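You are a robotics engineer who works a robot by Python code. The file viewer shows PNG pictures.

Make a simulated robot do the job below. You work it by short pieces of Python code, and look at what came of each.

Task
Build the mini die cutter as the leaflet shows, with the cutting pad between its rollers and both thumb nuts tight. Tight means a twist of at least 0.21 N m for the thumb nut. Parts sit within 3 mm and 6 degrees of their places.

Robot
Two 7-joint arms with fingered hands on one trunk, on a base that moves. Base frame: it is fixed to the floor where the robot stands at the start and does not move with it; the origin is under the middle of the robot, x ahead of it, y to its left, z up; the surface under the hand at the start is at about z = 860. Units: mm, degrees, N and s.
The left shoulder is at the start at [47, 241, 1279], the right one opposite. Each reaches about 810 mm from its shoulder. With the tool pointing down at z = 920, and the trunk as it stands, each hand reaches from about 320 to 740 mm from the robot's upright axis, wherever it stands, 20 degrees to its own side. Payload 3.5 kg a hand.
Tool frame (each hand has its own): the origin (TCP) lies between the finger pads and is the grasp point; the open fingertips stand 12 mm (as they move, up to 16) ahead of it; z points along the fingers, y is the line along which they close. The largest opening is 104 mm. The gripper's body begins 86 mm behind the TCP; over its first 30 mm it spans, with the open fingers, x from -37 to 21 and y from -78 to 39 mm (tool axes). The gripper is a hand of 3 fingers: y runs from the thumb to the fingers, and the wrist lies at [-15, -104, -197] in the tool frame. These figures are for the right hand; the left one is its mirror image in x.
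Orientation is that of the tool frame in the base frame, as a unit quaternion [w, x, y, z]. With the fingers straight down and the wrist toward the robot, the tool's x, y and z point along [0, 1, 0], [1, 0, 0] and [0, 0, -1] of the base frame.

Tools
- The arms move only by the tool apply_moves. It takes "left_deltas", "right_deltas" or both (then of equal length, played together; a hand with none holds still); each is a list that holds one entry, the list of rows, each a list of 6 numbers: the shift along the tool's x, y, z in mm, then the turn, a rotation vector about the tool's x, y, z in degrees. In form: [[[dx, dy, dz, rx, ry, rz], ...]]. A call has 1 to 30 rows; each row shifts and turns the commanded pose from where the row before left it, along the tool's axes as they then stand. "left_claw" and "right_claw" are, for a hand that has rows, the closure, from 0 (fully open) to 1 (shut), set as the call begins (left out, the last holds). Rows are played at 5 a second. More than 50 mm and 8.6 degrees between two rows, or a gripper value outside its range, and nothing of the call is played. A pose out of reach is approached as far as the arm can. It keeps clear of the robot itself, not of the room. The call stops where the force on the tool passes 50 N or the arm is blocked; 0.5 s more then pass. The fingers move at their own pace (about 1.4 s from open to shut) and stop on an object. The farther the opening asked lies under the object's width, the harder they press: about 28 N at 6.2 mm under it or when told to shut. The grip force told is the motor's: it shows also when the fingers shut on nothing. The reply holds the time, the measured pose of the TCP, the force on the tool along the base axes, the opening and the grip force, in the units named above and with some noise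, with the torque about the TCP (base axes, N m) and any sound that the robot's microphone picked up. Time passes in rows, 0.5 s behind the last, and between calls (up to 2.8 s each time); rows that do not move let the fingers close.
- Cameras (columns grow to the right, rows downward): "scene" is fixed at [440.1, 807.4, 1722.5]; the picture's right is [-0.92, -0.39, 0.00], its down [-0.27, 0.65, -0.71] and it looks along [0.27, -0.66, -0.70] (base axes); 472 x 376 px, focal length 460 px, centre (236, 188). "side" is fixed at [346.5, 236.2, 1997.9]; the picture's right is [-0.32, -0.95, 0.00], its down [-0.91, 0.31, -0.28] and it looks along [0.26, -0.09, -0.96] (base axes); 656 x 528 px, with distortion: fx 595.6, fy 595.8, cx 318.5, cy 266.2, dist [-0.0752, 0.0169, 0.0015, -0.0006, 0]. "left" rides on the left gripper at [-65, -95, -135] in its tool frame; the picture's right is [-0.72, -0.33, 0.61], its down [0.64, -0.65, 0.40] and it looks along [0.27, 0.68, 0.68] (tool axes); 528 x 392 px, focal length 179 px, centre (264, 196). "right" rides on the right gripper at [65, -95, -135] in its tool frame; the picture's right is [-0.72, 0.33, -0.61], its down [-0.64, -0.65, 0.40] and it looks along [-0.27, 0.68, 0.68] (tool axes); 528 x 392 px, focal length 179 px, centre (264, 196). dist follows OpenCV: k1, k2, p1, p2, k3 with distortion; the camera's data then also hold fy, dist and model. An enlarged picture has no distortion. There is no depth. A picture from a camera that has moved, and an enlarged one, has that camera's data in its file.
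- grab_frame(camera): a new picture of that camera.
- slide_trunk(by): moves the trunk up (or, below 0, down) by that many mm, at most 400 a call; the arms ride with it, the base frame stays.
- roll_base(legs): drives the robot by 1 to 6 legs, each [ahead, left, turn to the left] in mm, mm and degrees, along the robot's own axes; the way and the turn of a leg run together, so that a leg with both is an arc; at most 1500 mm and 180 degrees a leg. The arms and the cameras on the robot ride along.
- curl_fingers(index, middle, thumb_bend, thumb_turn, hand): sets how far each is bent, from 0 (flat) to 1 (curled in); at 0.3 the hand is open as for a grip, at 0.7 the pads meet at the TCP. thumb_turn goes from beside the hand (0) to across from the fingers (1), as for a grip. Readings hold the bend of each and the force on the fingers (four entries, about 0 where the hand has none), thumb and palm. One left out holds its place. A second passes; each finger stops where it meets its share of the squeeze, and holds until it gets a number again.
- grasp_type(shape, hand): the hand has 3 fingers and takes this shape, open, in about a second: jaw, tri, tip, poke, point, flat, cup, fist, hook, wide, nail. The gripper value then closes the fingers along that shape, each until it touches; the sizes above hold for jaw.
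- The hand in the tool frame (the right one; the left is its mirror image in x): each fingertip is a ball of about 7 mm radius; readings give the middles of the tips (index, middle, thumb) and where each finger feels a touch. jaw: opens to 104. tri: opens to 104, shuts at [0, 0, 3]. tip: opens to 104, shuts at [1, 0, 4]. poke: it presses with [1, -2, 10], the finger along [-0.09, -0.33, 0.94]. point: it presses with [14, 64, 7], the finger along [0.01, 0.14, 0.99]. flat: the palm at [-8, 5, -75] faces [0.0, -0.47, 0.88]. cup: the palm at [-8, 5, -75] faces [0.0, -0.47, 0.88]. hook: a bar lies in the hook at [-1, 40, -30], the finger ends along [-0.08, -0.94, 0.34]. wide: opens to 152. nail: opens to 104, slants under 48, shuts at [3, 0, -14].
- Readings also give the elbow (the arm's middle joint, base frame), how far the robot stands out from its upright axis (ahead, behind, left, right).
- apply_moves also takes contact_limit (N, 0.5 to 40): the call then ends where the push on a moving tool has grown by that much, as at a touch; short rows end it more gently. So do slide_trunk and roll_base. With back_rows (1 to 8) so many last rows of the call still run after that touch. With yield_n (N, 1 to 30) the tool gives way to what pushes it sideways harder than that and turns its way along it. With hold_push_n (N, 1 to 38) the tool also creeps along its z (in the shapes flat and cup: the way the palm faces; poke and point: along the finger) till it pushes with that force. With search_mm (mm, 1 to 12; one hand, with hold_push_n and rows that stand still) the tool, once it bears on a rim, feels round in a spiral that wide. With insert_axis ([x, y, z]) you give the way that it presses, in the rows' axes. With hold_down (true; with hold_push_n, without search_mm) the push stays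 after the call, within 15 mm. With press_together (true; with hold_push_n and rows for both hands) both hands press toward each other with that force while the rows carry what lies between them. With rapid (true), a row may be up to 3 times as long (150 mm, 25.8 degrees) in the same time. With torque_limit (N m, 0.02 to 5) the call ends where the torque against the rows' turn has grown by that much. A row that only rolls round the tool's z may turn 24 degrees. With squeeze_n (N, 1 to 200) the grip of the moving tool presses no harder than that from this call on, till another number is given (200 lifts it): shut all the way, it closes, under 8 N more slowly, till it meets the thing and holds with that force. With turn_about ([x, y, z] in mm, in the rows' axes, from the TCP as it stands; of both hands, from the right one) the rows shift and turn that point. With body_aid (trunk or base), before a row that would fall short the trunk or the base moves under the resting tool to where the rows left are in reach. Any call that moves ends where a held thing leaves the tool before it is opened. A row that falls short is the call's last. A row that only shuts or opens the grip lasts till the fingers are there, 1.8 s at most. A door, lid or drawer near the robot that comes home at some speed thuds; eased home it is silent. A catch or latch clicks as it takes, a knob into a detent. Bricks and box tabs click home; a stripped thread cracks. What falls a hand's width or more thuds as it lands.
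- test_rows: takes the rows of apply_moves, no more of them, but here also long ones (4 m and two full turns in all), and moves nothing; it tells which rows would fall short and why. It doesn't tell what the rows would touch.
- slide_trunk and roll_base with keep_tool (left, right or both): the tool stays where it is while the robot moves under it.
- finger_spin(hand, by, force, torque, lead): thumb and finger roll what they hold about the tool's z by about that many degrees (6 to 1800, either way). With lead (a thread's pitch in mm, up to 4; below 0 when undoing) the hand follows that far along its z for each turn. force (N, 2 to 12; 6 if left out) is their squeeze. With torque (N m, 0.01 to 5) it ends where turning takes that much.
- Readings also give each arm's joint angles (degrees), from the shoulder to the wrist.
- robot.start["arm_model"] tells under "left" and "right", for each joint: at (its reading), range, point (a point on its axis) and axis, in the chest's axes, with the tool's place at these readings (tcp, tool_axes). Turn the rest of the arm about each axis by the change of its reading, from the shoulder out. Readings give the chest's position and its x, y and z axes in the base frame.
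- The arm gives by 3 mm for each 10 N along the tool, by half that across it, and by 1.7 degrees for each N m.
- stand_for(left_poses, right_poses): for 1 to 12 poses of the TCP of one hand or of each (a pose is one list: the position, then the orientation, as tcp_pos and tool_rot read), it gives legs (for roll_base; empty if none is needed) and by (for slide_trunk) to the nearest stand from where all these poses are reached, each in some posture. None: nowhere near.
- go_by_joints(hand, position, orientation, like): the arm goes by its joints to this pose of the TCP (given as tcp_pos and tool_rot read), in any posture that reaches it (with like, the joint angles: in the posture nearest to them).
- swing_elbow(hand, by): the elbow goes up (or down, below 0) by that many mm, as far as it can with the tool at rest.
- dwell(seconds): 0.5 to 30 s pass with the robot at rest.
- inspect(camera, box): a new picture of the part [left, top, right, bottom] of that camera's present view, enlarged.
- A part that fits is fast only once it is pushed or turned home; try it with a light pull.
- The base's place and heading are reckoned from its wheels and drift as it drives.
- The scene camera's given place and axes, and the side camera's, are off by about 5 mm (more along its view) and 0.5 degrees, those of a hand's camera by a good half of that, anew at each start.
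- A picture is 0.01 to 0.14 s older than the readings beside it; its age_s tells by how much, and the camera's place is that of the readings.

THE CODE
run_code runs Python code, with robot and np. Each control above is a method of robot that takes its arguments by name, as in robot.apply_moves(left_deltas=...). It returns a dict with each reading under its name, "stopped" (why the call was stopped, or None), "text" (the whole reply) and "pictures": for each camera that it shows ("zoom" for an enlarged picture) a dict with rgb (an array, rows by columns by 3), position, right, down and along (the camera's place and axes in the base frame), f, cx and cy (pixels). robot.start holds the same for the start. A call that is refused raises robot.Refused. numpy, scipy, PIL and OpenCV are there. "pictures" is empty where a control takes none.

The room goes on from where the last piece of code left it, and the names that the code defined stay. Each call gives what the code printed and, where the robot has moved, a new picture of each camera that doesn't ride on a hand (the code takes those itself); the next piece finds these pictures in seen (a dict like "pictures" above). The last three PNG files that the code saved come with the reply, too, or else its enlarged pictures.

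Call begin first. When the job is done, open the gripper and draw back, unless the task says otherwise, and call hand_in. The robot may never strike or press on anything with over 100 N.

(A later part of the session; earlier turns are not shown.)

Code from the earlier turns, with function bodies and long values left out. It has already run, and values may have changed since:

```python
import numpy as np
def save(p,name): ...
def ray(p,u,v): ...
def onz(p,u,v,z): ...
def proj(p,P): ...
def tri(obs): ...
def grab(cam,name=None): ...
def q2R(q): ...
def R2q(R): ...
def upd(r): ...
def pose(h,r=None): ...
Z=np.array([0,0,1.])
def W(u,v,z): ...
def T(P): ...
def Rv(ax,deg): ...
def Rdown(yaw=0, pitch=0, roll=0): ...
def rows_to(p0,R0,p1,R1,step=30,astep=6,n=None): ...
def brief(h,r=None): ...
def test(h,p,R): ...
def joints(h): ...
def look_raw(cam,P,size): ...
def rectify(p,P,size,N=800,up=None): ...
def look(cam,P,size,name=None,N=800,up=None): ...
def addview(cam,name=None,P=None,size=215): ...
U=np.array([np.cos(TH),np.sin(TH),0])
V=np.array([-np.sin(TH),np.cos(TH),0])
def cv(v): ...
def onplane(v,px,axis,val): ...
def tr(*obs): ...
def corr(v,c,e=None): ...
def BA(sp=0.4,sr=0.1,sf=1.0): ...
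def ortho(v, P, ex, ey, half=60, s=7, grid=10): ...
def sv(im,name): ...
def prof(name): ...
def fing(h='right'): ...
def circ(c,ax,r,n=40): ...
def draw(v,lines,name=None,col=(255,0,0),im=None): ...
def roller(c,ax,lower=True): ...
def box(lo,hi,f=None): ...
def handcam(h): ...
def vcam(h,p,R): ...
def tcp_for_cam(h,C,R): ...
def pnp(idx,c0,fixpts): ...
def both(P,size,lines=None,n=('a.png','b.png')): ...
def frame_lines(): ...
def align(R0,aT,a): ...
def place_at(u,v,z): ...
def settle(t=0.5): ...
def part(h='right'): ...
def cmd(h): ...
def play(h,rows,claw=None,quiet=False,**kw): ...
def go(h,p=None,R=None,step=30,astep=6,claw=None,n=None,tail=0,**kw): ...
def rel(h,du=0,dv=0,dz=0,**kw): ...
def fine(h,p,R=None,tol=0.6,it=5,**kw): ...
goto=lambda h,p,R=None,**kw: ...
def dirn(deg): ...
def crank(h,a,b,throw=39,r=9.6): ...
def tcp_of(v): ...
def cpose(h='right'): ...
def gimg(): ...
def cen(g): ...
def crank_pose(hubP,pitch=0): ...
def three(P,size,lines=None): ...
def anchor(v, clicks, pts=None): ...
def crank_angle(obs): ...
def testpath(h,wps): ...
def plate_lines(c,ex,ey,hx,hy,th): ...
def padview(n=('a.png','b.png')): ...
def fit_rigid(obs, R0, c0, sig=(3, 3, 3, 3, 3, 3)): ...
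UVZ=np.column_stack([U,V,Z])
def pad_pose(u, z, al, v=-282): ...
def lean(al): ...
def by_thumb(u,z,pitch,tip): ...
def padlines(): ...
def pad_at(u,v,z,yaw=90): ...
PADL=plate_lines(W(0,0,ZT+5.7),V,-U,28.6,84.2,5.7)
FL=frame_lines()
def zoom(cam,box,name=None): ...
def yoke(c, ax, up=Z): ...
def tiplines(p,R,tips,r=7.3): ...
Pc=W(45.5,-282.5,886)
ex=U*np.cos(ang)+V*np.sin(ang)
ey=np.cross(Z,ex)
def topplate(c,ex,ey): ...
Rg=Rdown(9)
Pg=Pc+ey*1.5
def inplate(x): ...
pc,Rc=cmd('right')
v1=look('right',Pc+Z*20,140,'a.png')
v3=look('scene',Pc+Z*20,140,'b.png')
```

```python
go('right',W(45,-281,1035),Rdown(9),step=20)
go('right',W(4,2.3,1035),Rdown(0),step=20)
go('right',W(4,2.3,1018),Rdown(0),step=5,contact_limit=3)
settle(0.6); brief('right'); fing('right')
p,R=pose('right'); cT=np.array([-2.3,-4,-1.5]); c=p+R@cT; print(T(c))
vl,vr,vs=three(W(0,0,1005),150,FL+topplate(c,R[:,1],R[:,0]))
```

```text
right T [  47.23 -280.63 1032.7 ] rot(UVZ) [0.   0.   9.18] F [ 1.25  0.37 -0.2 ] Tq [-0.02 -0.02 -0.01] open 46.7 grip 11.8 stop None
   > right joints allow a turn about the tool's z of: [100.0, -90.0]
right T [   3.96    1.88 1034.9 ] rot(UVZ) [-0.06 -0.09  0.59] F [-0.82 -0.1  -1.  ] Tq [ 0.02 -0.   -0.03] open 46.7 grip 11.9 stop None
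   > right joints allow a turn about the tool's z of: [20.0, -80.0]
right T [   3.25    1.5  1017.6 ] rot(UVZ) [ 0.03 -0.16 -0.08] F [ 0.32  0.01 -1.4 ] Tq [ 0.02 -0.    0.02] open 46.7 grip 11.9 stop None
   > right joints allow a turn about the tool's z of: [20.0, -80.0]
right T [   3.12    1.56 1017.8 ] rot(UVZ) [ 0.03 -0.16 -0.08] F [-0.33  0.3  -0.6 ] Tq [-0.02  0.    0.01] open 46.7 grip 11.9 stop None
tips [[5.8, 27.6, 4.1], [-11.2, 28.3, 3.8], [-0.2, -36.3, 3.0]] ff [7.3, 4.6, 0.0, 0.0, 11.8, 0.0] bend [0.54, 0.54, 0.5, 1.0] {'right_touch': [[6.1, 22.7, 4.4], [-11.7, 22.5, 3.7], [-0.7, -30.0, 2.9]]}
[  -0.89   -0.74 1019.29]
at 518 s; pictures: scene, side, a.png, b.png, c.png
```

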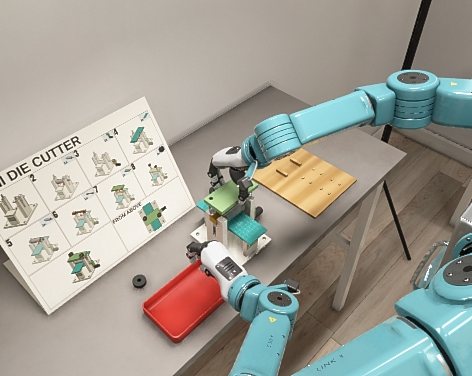

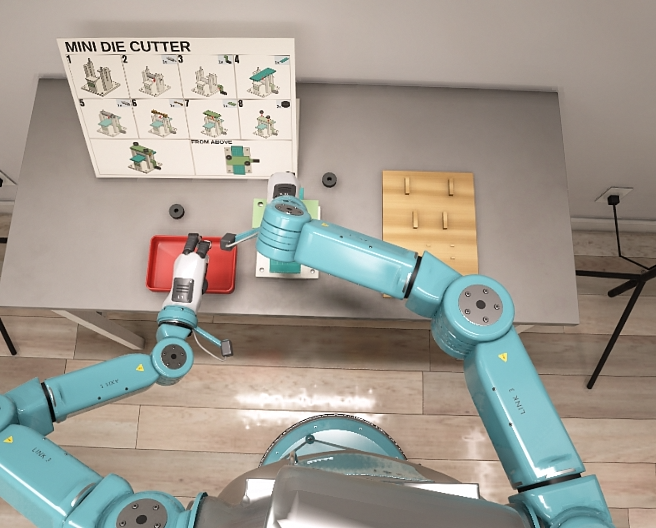

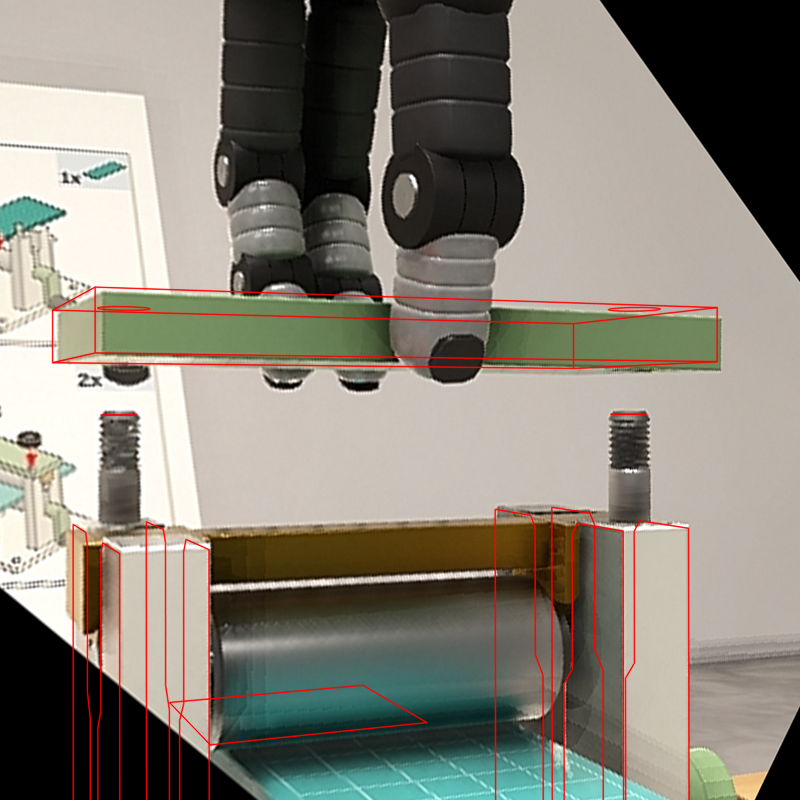

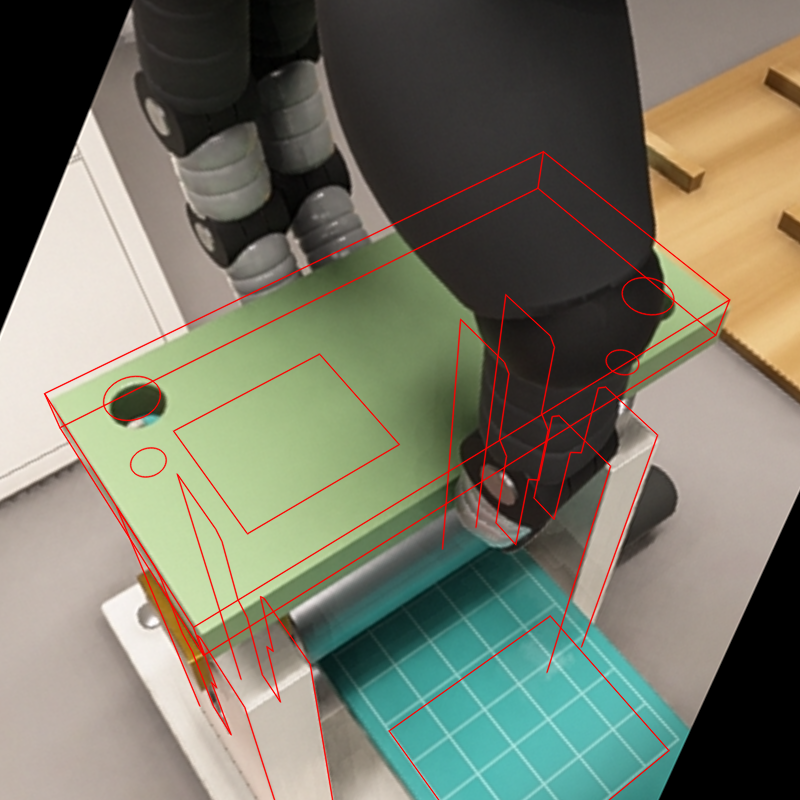

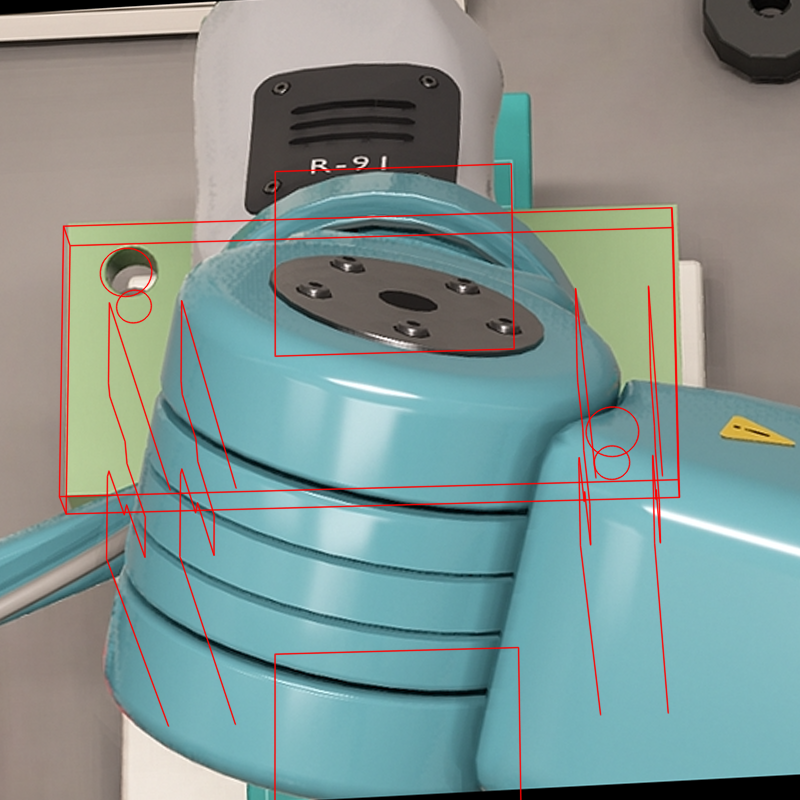

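```python
from scipy.optimize import least_squares
from scipy.spatial.transform import Rotation as _Rot
def fitp(obs,c0,M0):
    # obs: (view,px,local point,weight); M0 columns = local axes in base
    rays=[(ray(cv(v),*px),np.array(q,float),w) for v,px,q,w in obs]
    def f(x):
        M=_Rot.from_rotvec(np.radians(UVZ@x[3:] if UVZ.shape==(3,3) else x[3:])).as_matrix()@M0; c=c0+U*x[0]+V*x[1]+Z*x[2]; out=[]
        for (o,d),q,w in rays:
            e=c+M@q-o; d=d/np.linalg.norm(d); out+=list(w*(e-d*(e@d)))
        return np.array(out)
    s=least_squares(f,np.zeros(6)); r=np.linalg.norm(f(s.x).reshape(-1,3),axis=1)
    print('centre',T(c0)+s.x[:3],'rot',s.x[3:],'res',r); return s.x
print(UVZ)
M0=np.column_stack([U,V,Z]); hx,hy=26.5,56.5
obs=[(vl,(101,292),(-hx,hy,0),1),(vl,(101,355),(-hx,hy,-10),1),(vl,(57,312),(hx,hy,0),1),(vl,(57,361),(hx,hy,-10),1),(vl,(722,319),(-hx,-hy,0),1),(vl,(721,370),(-hx,-hy,-10),1),
(vs,(67,225),(hx,hy,0),1),(vs,(65,495),(-hx,hy,0),1),(vs,(677,205),(hx,-hy,0),1),(vs,(131,271),(17,44.8,0),1),
(vr,(46,404),(hx,hy,0),.3),(vr,(200,636),(-hx,hy,0),.3),(vr,(730,304),(-hx,-hy,0),.3)]
xp=fitp(obs,W(0,0,1018),M0)
```

```text
[[ 0.93  0.36  0.  ]
 [-0.36  0.93  0.  ]
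 [ 0.    0.    1.  ]]
centre [  -0.6    -1.74 1018.38] rot [ 0.61 -0.81  0.09] res [0.23 0.28 0.39 0.28 0.62 0.5  0.31 0.22 0.53 0.09 0.73 0.55 0.17]
at 518 s; pictures: none, as the robot has not moved
```

```python
pc,Rc=cmd('right')
dR=Rv(U,-0.6)@Rv(V,0.8)@Rv(Z,-0.1)
c0=pc+Rc@cT
pn=c0+dR@(pc-c0)+U*0.6+V*1.7-Z*6.5
go('right',pn,dR@Rc,step=2,astep=1,contact_limit=3)
settle(0.6); brief('right')
vl,vr,vs=three(W(0,0,1005),150,topplate(W(0,0,1011.9),U,V))
```

```text
right T [   3.01    4.08 1011.8 ] rot(UVZ) [-0.69  0.61 -0.08] F [-0.01  0.32 -0.4 ] Tq [-0.02  0.    0.01] open 46.7 grip 12.0 stop None
   > right joints allow a turn about the tool's z of: [10.0, -80.0]
right T [   2.97    4.18 1011.5 ] rot(UVZ) [-0.69  0.61 -0.08] F [ 0.26 -0.12 -0.4 ] Tq [ 0.04 -0.03 -0.04] open 46.7 grip 11.7 stop None
at 520 s; pictures: scene, side, a.png, b.png, c.png
```

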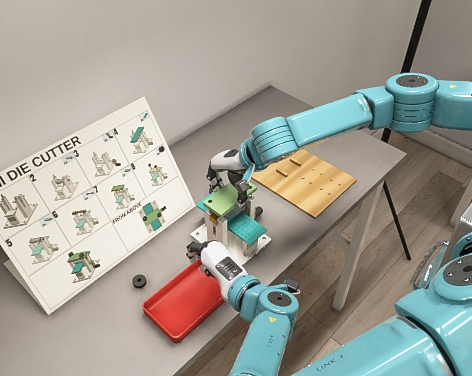

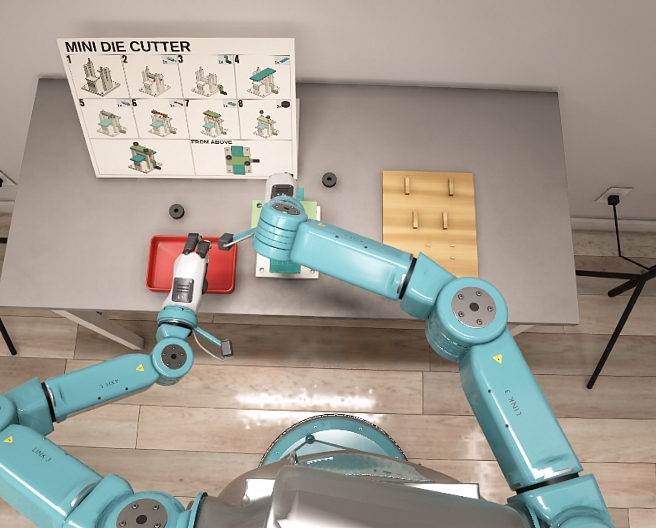

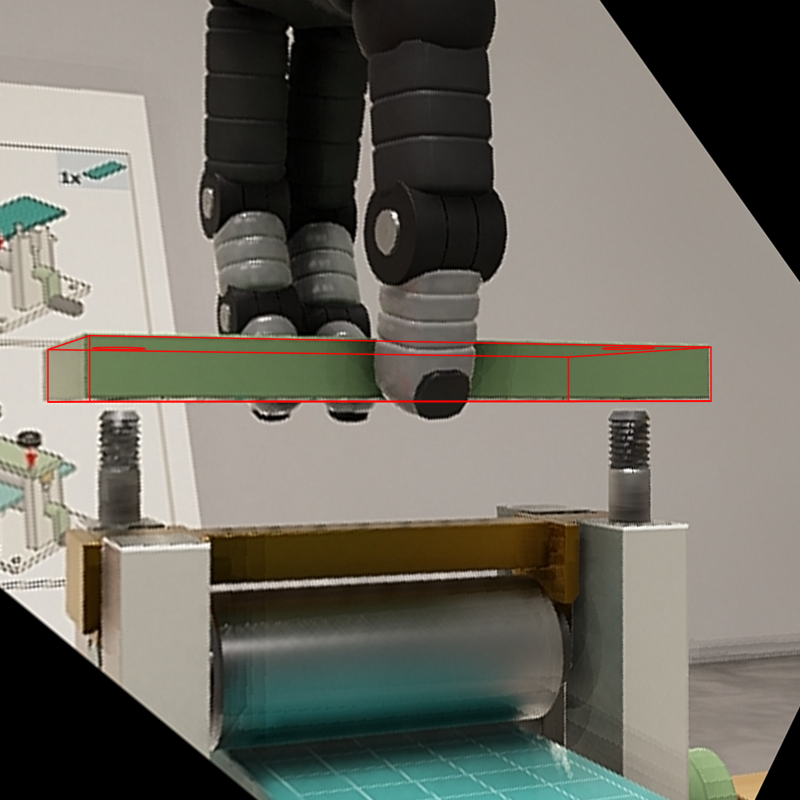

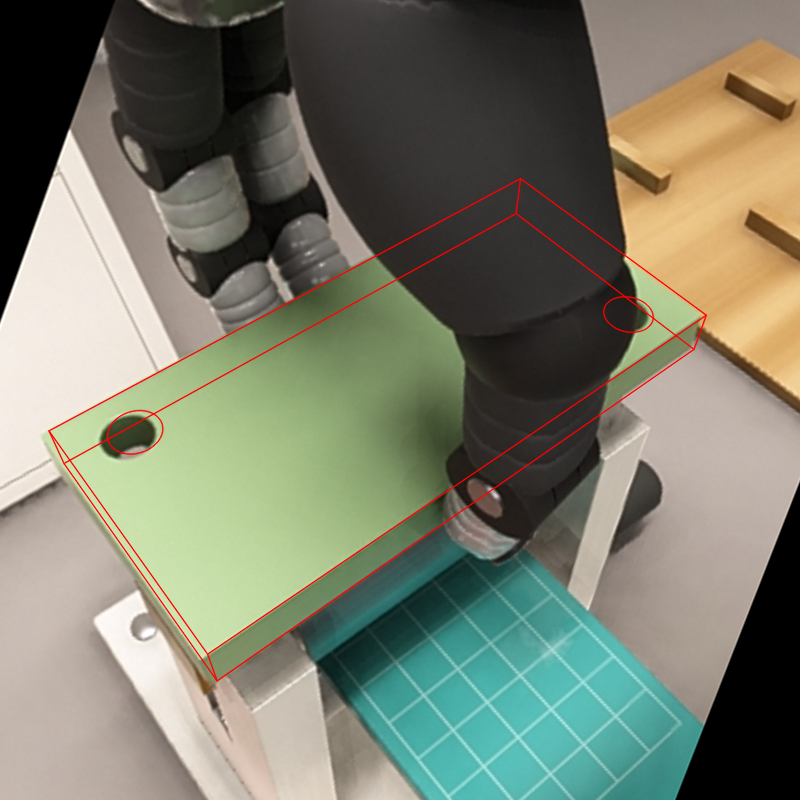

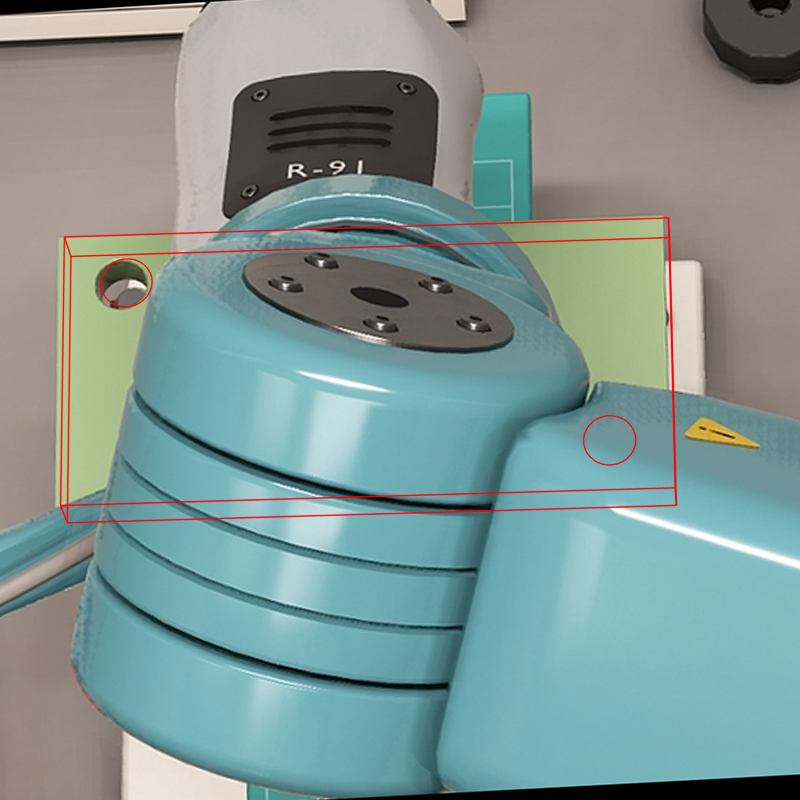

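```python
pc,Rc=cmd('right')
go('right',pc-V*0.6-Z*1,Rc,step=1)
pc,Rc=cmd('right')
go('right',pc-Z*12,Rc,step=0.9,contact_limit=3)
settle(0.5); brief('right'); fing('right')
vl,vr,vs=three(W(0,0,995),150,None)
```

```text
right T [   3.25    2.89 1009.8 ] rot(UVZ) [-0.69  0.61 -0.08] F [ 0.73  0.06 -0.8 ] Tq [ 0.02 -0.02 -0.01] open 46.7 grip 11.9 stop None
   > right joints allow a turn about the tool's z of: [10.0, -80.0]
right T [  2.42   2.25 997.  ] rot(UVZ) [-0.69  0.61 -0.08] F [ 0.58  0.44 -1.  ] Tq [-0.03 -0.    0.01] open 46.7 grip 11.9 stop None
   > right joints allow a turn about the tool's z of: [10.0, -80.0]
right T [  2.32   2.53 996.9 ] rot(UVZ) [-0.69  0.61 -0.08] F [-0.43 -0.27 -0.3 ] Tq [ 0.   -0.01  0.03] open 46.7 grip 12.1 stop None
tips [[5.8, 27.6, 4.1], [-11.2, 28.3, 3.8], [-0.2, -36.3, 3.0]] ff [7.3, 4.5, 0.1, 0.1, 12.0, 0.1] bend [0.54, 0.54, 0.5, 1.0] {'right_touch': [[5.4, 22.8, 3.8], [-11.5, 22.8, 4.6], [0.2, -31.5, 3.1]]}
at 524 s; pictures: scene, side, a.png, b.png, c.png
```

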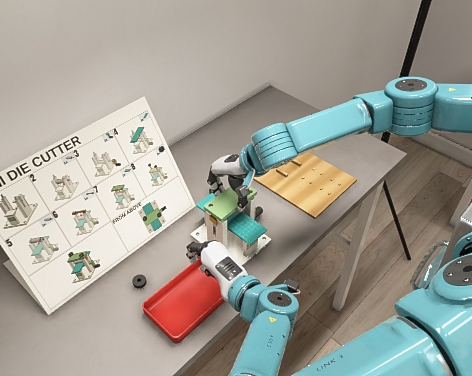

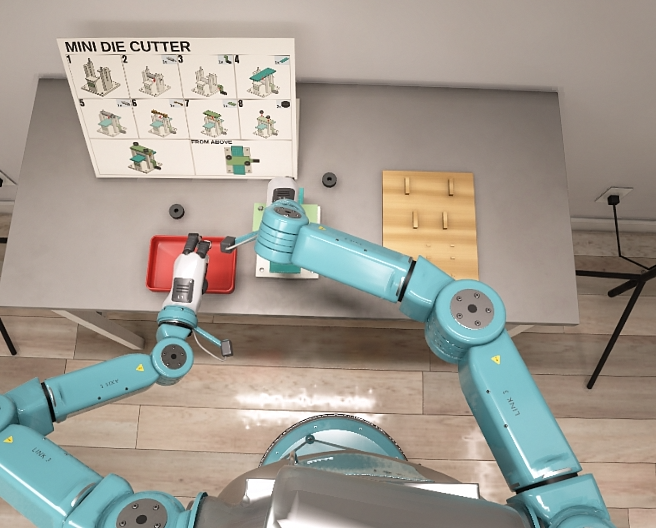

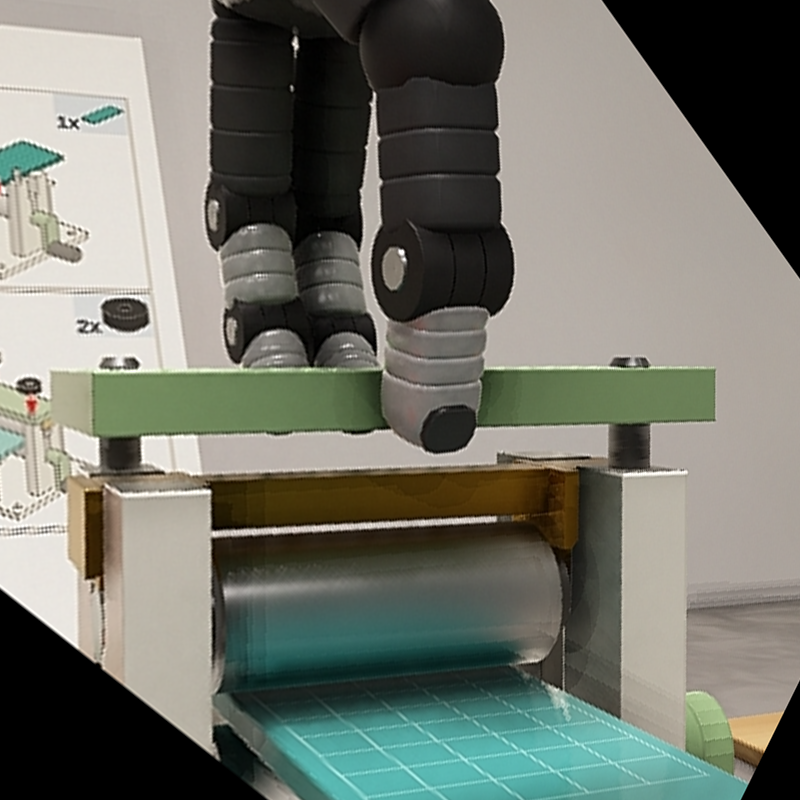

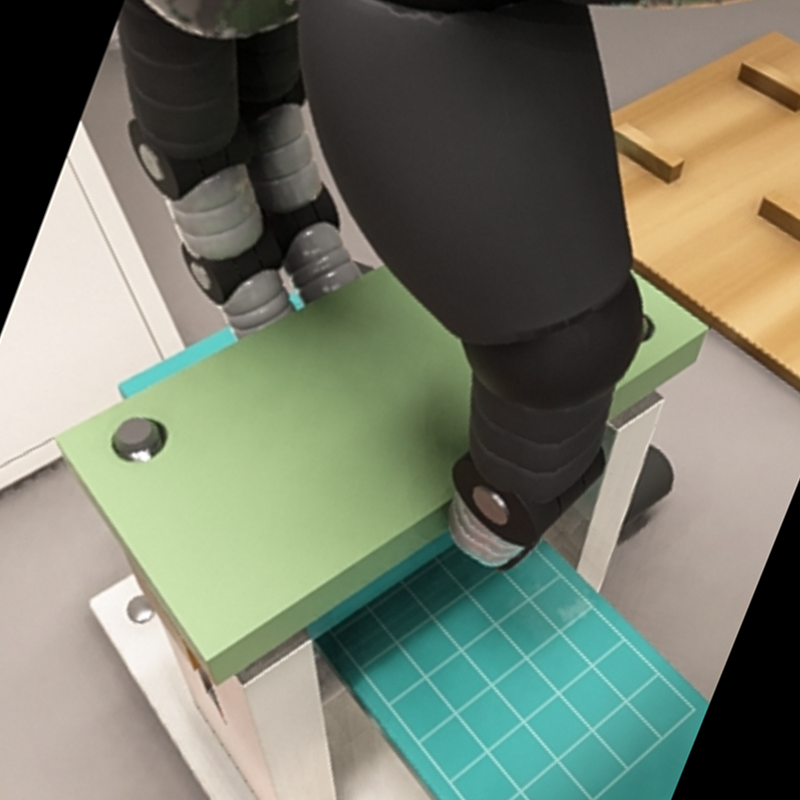

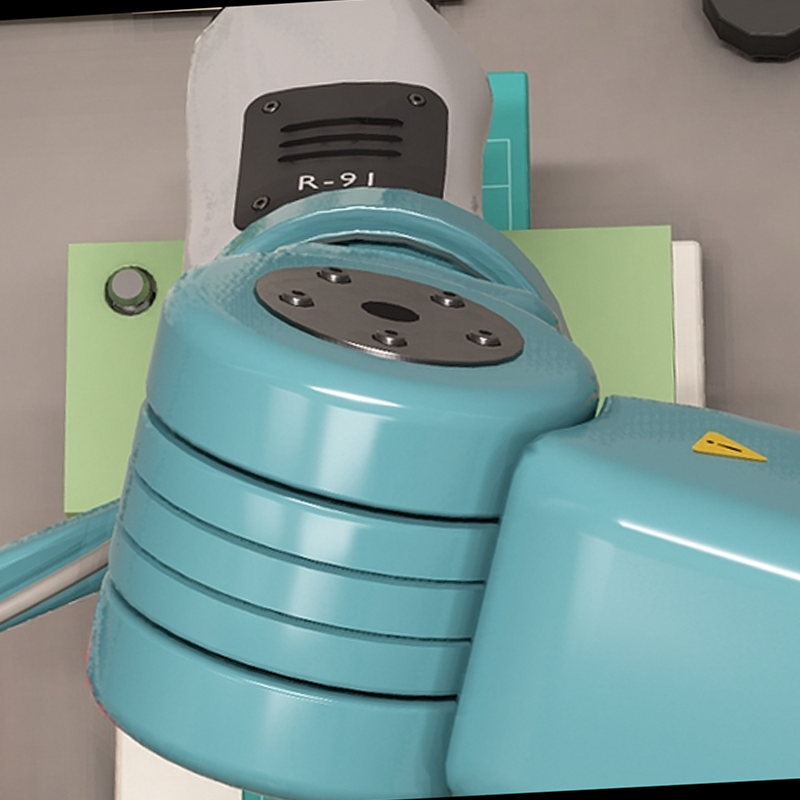

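```python
pc,Rc=cmd('right')
go('right',pc-Z*11+U*0.3+V*0.2,Rc,step=0.8,contact_limit=3)
settle(0.5); brief('right'); fing('right')
vl=look('left',W(0,0,985),150,'a.png')
```

```text
right T [  3.11   3.26 992.1 ] rot(UVZ) [-0.69  0.61 -0.08] F [ 0.48 -0.14 -0.6 ] Tq [ 0.   -0.01 -0.03] open 47.3 grip 11.9 stop stopped in row 10 (right hand): the force on the tool changed by as much as was asked; the commanded pose now lies on the row's line, as far along as the tool got
   > right joints allow a turn about the tool's z of: [10.0, -80.0]
   > stopped in row 10 (right hand): the force on the tool changed by as much as was asked; the commanded pose now lies on the row's line, as far along as the tool got
right T [  3.07   3.36 992.2 ] rot(UVZ) [-0.69  0.61 -0.08] F [ 0.22 -0.02 -0.5 ] Tq [ 0.    0.   -0.05] open 47.3 grip 12.0 stop None
tips [[6.9, 27.5, 3.7], [-12.0, 28.2, 2.8], [-0.2, -36.3, 3.0]] ff [8.4, 4.6, 0.0, 0.0, 12.0, 0.0] bend [0.54, 0.54, 0.5, 1.0] {'right_touch': [[7.7, 23.6, 4.0], [-12.0, 23.0, 4.5], [0.3, -31.2, 3.4]]}
at 528 s; pictures: scene, side, a.png
```

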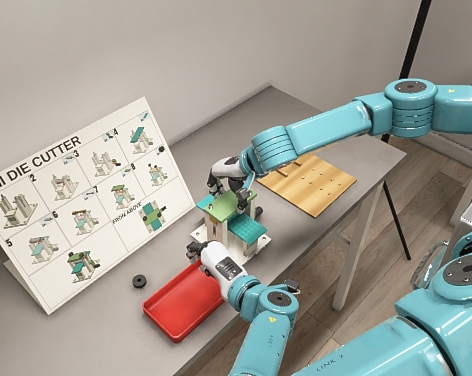

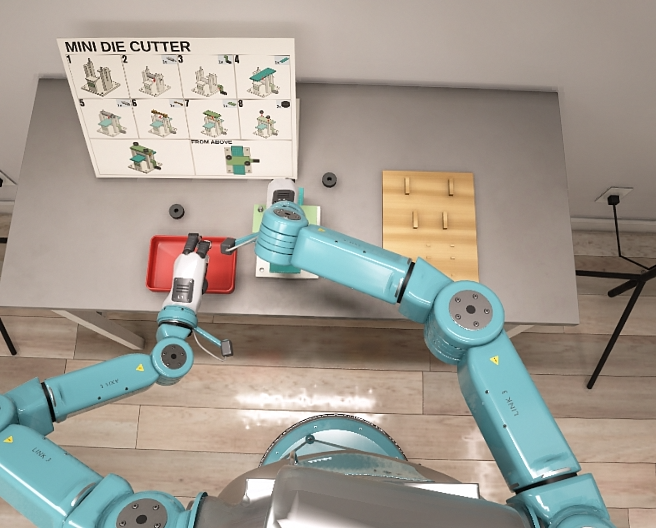

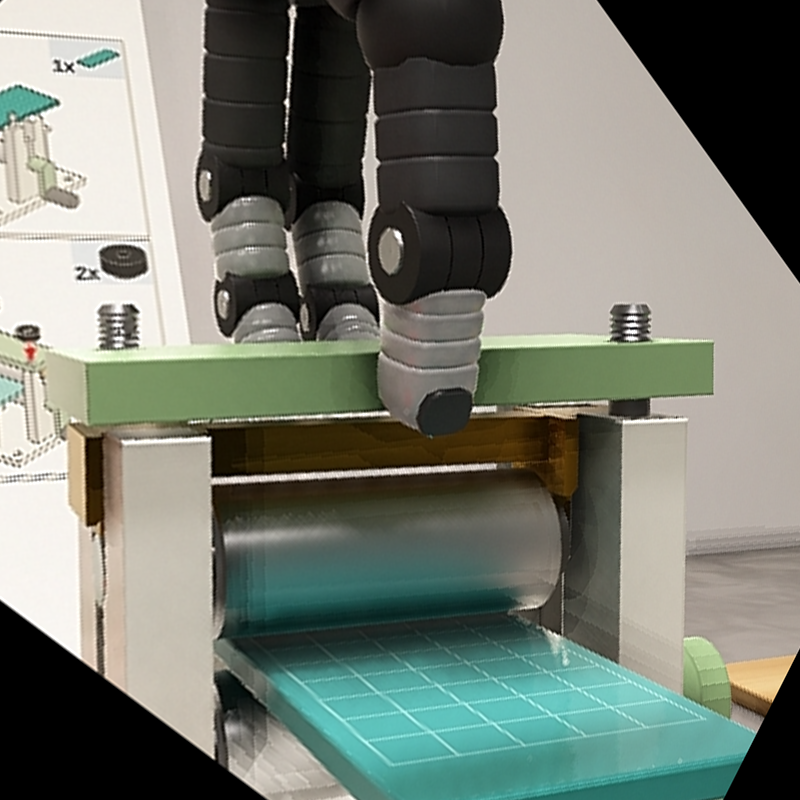

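```python
v1=look('left',W(0,45,985),60,'a.png'); v2=look('left',W(-5,-45,985),60,'b.png'); v3=look('right',W(10,45,990),60,'c.png')
```

```text
at 528 s; pictures: a.png, b.png, c.png
```

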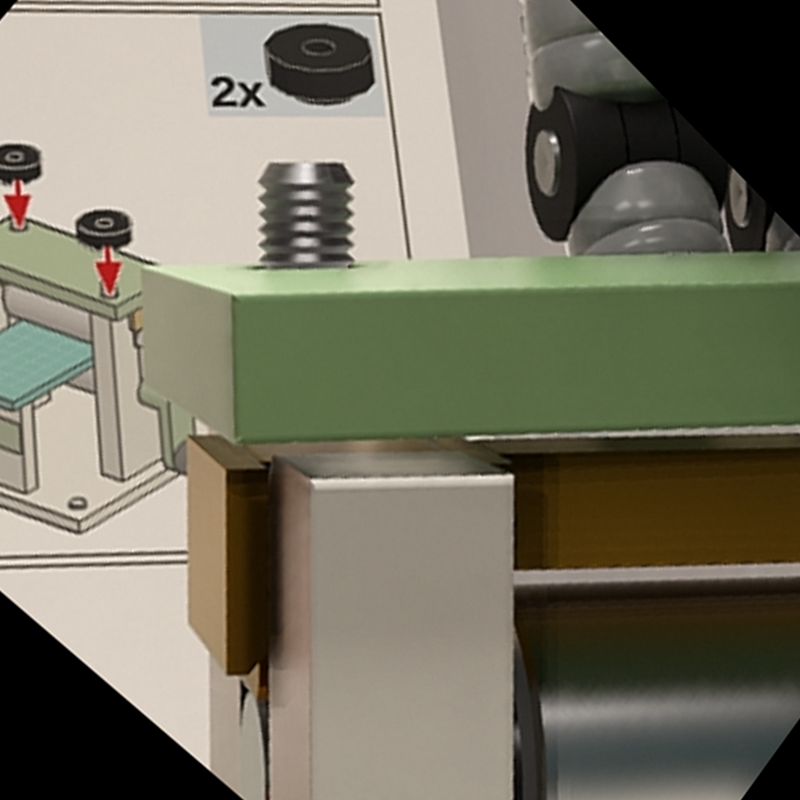

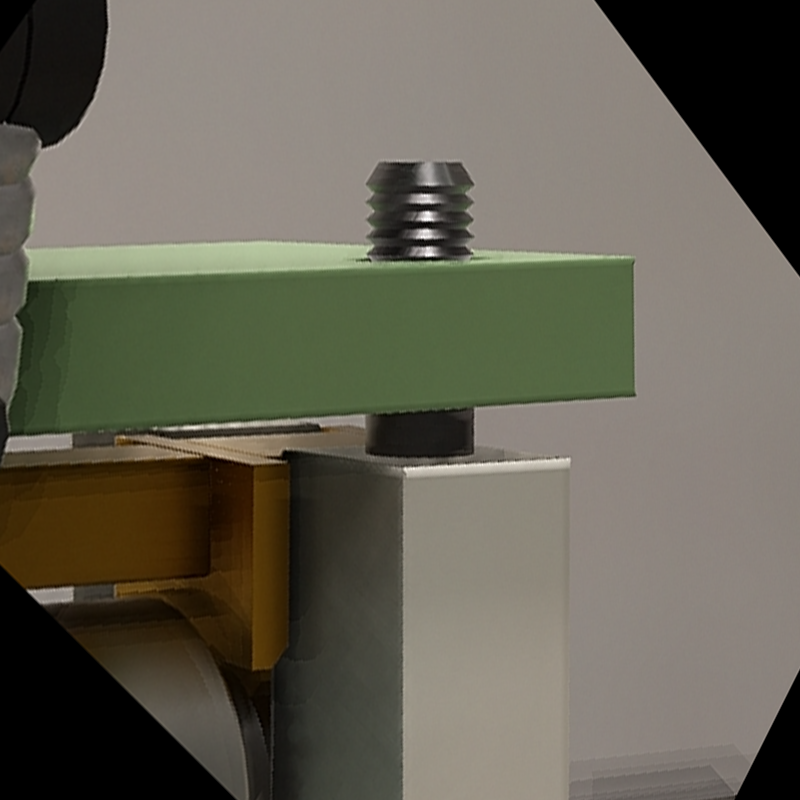

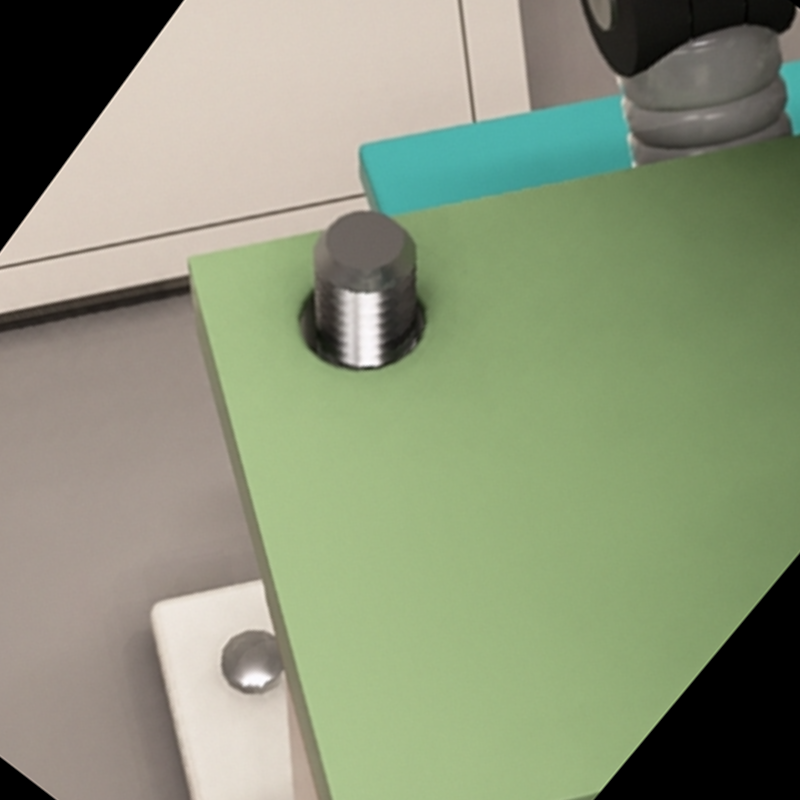

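```python
pc,Rc=cmd('right'); print(T(pc))
go('right',pc,Rv(U,0.6)@Rc,astep=1,quiet=True)
for i in range(5):
    pc,Rc=cmd('right')
    go('right',pc-Z*0.9,Rc,step=1,tail=3,quiet=True)
    r=robot.dwell(seconds=0.5); upd(r); brief('right')
    if r['right_force'][2]>0.8 if 'right_force' in r else False: break
print([k for k in r.keys()])
vl=look('left',W(0,0,985),150,'a.png')
```

```text
[  3.11   3.26 992.1 ]
right T [  3.09   3.04 991.6 ] rot(UVZ) [-0.02  0.57 -0.15] F [ 0.4  -0.49 -1.6 ] Tq [ 0.01 -0.03 -0.05] open 46.8 grip 12.1 stop None
right T [  2.87   3.6  989.5 ] rot(UVZ) [-0.12  0.64 -0.08] F [ 0.12  0.8  -1.  ] Tq [ 0.01 -0.03 -0.01] open 46.9 grip 11.8 stop None
right T [  2.87   3.6  989.5 ] rot(UVZ) [-0.12  0.64 -0.08] F [ 1.2   0.78 -0.9 ] Tq [ 0.02 -0.02  0.  ] open 46.9 grip 12.2 stop None
right T [  3.05   4.53 988.4 ] rot(UVZ) [ 0.07  0.51 -0.08] F [ 1.12  0.43 -0.1 ] Tq [-0.02 -0.02 -0.03] open 46.9 grip 12.4 stop None
right T [  3.02   4.62 988.2 ] rot(UVZ) [0.07 0.51 0.01] F [ 0.98 -0.05  3.5 ] Tq [ 0.02 -0.03  0.01] open 46.9 grip 12.2 stop None
['stopped', 'text', 't', 'left_tcp_pos', 'left_tool_rot', 'left_ft_force', 'left_mean force', 'left_ft_torque', 'left_opening', 'left_grasp_force', 'left_shape', 'left_bend', 'left_finger forces', 'left_fingertips', 'left_joint angles', 'left_elbow', 'right_tcp_pos', 'right_tool_rot', 'right_ft_force', 'right_mean force', 'right_ft_torque', 'right_opening', 'right_grasp_force', 'right_shape', 'right_bend', 'right_finger forces', 'right_fingertips', 'right_touch', 'right_joint angles', 'right_elbow', 'trunk travel left (down, up)', 'robot x, y, heading', 'stands out', 'chest position', 'chest axes', 'pictures']
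at 535 s; pictures: scene, side, a.png
```

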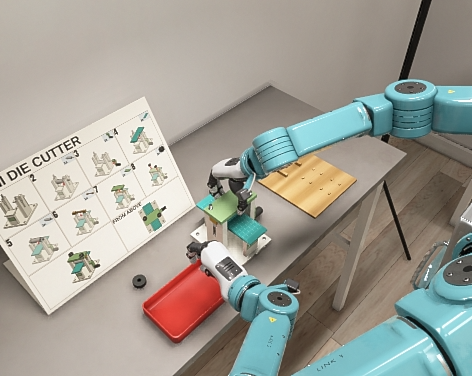

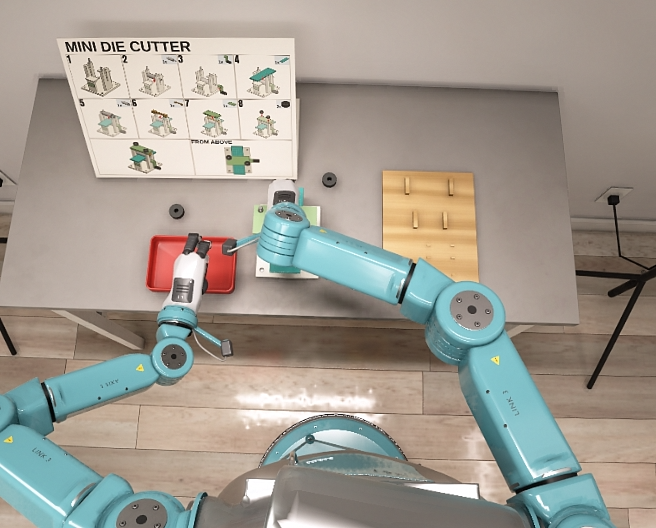

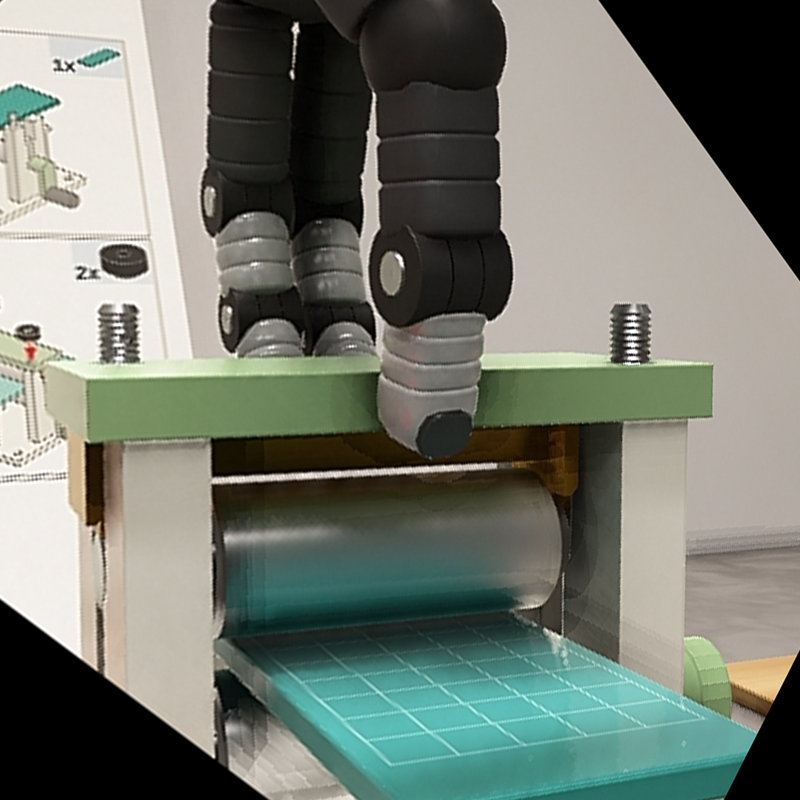

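```python
pc,Rc=cmd('right')
go('right',pc+Z*0.8,Rc,step=1,tail=1,quiet=True)
play('right',[[0]*6]*5,0.30,squeeze_n=200); fing('right')
pc,Rc=cmd('right')
go('right',pc+np.array([0,0,30.]),Rc,step=6,contact_limit=4)
go('right',W(20,-170,1040),Rdown(30),step=25)
settle(0.5)
vl=look('left',W(0,0,975),160); draw(vl,topplate(W(0,0,988.4),U,V),'a.png')
vs=look('side',W(0,0,950),200); draw(vs,topplate(W(0,0,988.4),U,V)+PADL,'b.png')
vr=look('right',W(131.8,-78,870),60,'c.png')
```

```text
right T [  2.92   4.59 988.3 ] rot(UVZ) [-0.02  0.57  0.01] F [0.32 0.55 0.2 ] Tq [-0.    0.03 -0.01] open 72.1 grip 0.0 stop None
   > right joints allow a turn about the tool's z of: [10.0, -80.0]
tips [[7.1, 42.9, 4.0], [-11.3, 43.2, 3.8], [0.2, -43.6, 3.1]] ff [0.1, 0.1, 0.0, 0.0, 0.0, 0.1] bend [0.43, 0.42, 0.42, 0.99] {}
right T [   2.78    2.71 1016.4 ] rot(UVZ) [-0.02  0.57  0.01] F [-0.33  0.3   0.1 ] Tq [ 0.02  0.02 -0.03] open 72.4 grip 0.1 stop None
   > right joints allow a turn about the tool's z of: [20.0, -80.0]
right T [  18.73 -172.9  1040.2 ] rot(UVZ) [ 0.    0.   30.03] F [-0.15 -0.16  0.5 ] Tq [0.01 0.   0.02] open 72.4 grip 0.0 stop None
   > right joints allow a turn about the tool's z of: [110.0, -80.0]
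at 542 s; pictures: scene, side, a.png, b.png, c.png
```

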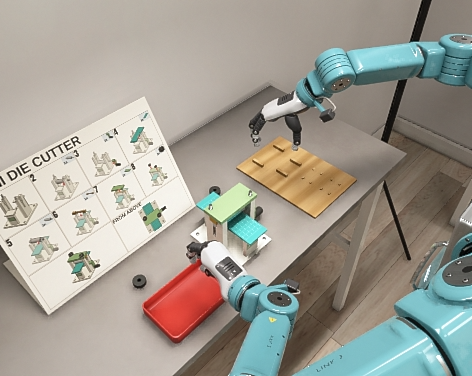

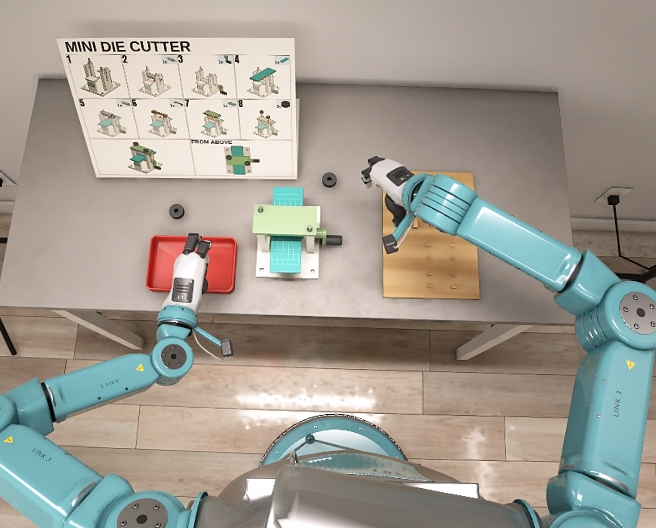

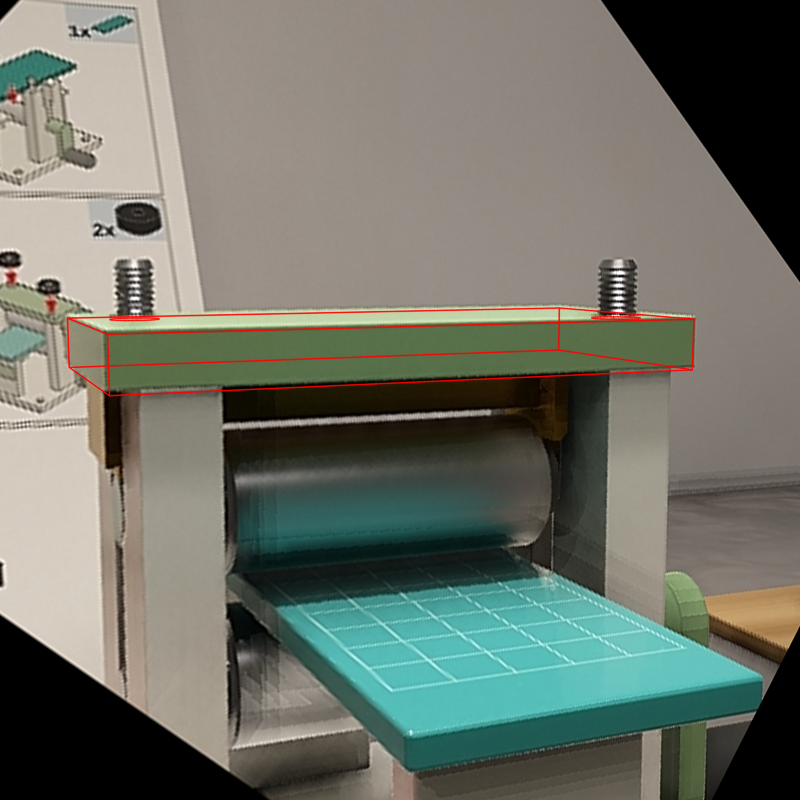

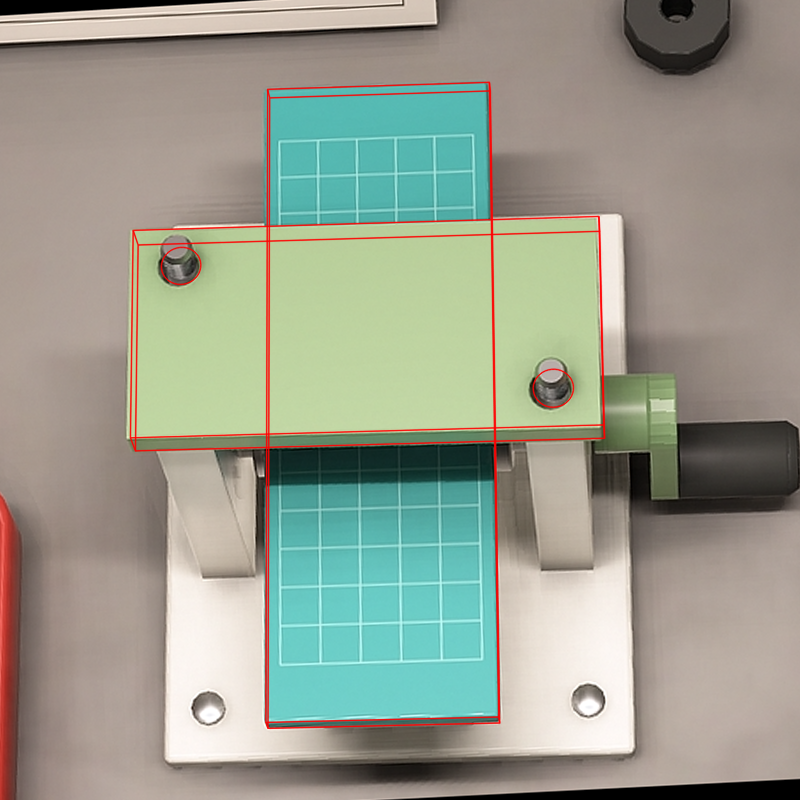

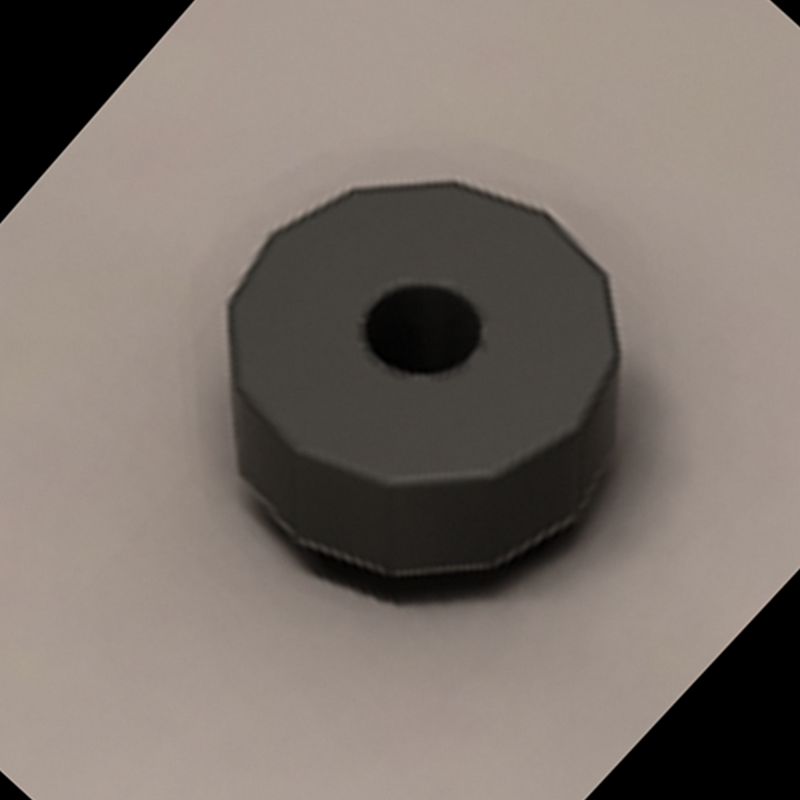

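```python
r=robot.grasp_type(shape='tip',hand='right'); upd(r); fing('right')
for cl in (0.3,0.55,0.72):
    play('right',[[0]*6]*4,cl,quiet=True); brief('right'); fing('right')
v1=look('right',W(131.8,-78,870),60); v2=look('side',W(131.8,-78,870),60,'a.png'); v3=look('scene',W(131.8,-78,870),60,'b.png')
draw(v1,[],'c.png')
for yaw in (30,45,60,75,90):
    print(yaw,end=' '); testpath('right',[(W(131.8,-78,960),Rdown(yaw)),(W(131.8,-78,873),Rdown(yaw))])
```

```text
tips [[0.4, 56.2, 3.0], [-9.3, -4.0, -44.9], [-0.3, -59.2, 0.3]] ff [0.0, 0.0, 0.0, 0.0, 0.0, 0.0] bend [0.31, 0.92, 0.11, 1.0] {}
right T [  18.81 -172.54 1040.3 ] rot(UVZ) [-0.03  0.16 30.03] F [0.85 0.86 0.8 ] Tq [-0.04  0.04  0.01] open 74.4 grip 0.1 stop None
   > right joints allow a turn about the tool's z of: [110.0, -80.0]
tips [[-0.6, 43.1, 4.1], [-8.9, -4.5, -47.4], [0.4, -44.2, 3.2]] ff [0.0, 0.0, 0.0, 0.0, 0.1, 0.1] bend [0.42, 0.93, 0.41, 1.0] {}
right T [  18.81 -172.54 1040.3 ] rot(UVZ) [-0.03  0.16 30.03] F [-0.09  0.5   0.5 ] Tq [-0.01 -0.03  0.  ] open 45.7 grip 0.2 stop None
   > right joints allow a turn about the tool's z of: [110.0, -80.0]
tips [[0.9, 30.8, 3.6], [-8.9, -4.5, -47.4], [0.6, -32.0, 3.2]] ff [0.0, 0.1, 0.1, 0.1, 0.0, 0.0] bend [0.52, 0.93, 0.53, 1.0] {}
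right T [  18.81 -172.54 1040.3 ] rot(UVZ) [-0.03  0.16 30.03] F [-0.18  0.47 -0.7 ] Tq [-0.    0.01 -0.01] open 28.7 grip 0.1 stop None
   > right joints allow a turn about the tool's z of: [110.0, -80.0]
tips [[-0.4, 21.6, 4.3], [-8.9, -4.5, -47.4], [-0.2, -21.7, 3.1]] ff [0.0, 0.1, 0.0, 0.0, 0.0, 0.1] bend [0.59, 0.93, 0.59, 1.0] {}
30 3 right hand would fall short: row 2, 3 (row 2: the arm is stretched; short by 24.0 mm and 0.0 degrees; the last pose is in reach with the trunk moved by -200.0 mm; with body_aid the robot looks for a place from which the rows are in reach)
45 3 right hand would fall short: row 2, 3 (row 2: the arm is stretched; short by 35.0 mm and 3.0 degrees; the last pose is in reach with the trunk moved by -250.0 mm; with body_aid the robot looks for a place from which the rows are in reach)
60 3 right hand would fall short: row 2, 3 (row 2: the arm is stretched; short by 46.0 mm and 8.0 degrees; the last pose is in reach with the trunk moved by -300.0 mm; with body_aid the robot looks for a place from which the rows are in reach)
75 3 right hand would fall short: row 2, 3 (row 2: the arm is stretched; short by 59.0 mm and 16.0 degrees; the last pose is in reach with the trunk moved by -250.0 mm; with body_aid the robot looks for a place from which the rows are in reach)
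90 4 right hand would fall short: row 2, 3, 4 (row 2: the arm is stretched; short by 14.0 mm and 5.0 degrees; the last pose is in reach with the trunk moved by -300.0 mm; with body_aid the robot looks for a place from which the rows are in reach)
at 548 s; pictures: scene, side, a.png, b.png, c.png
```

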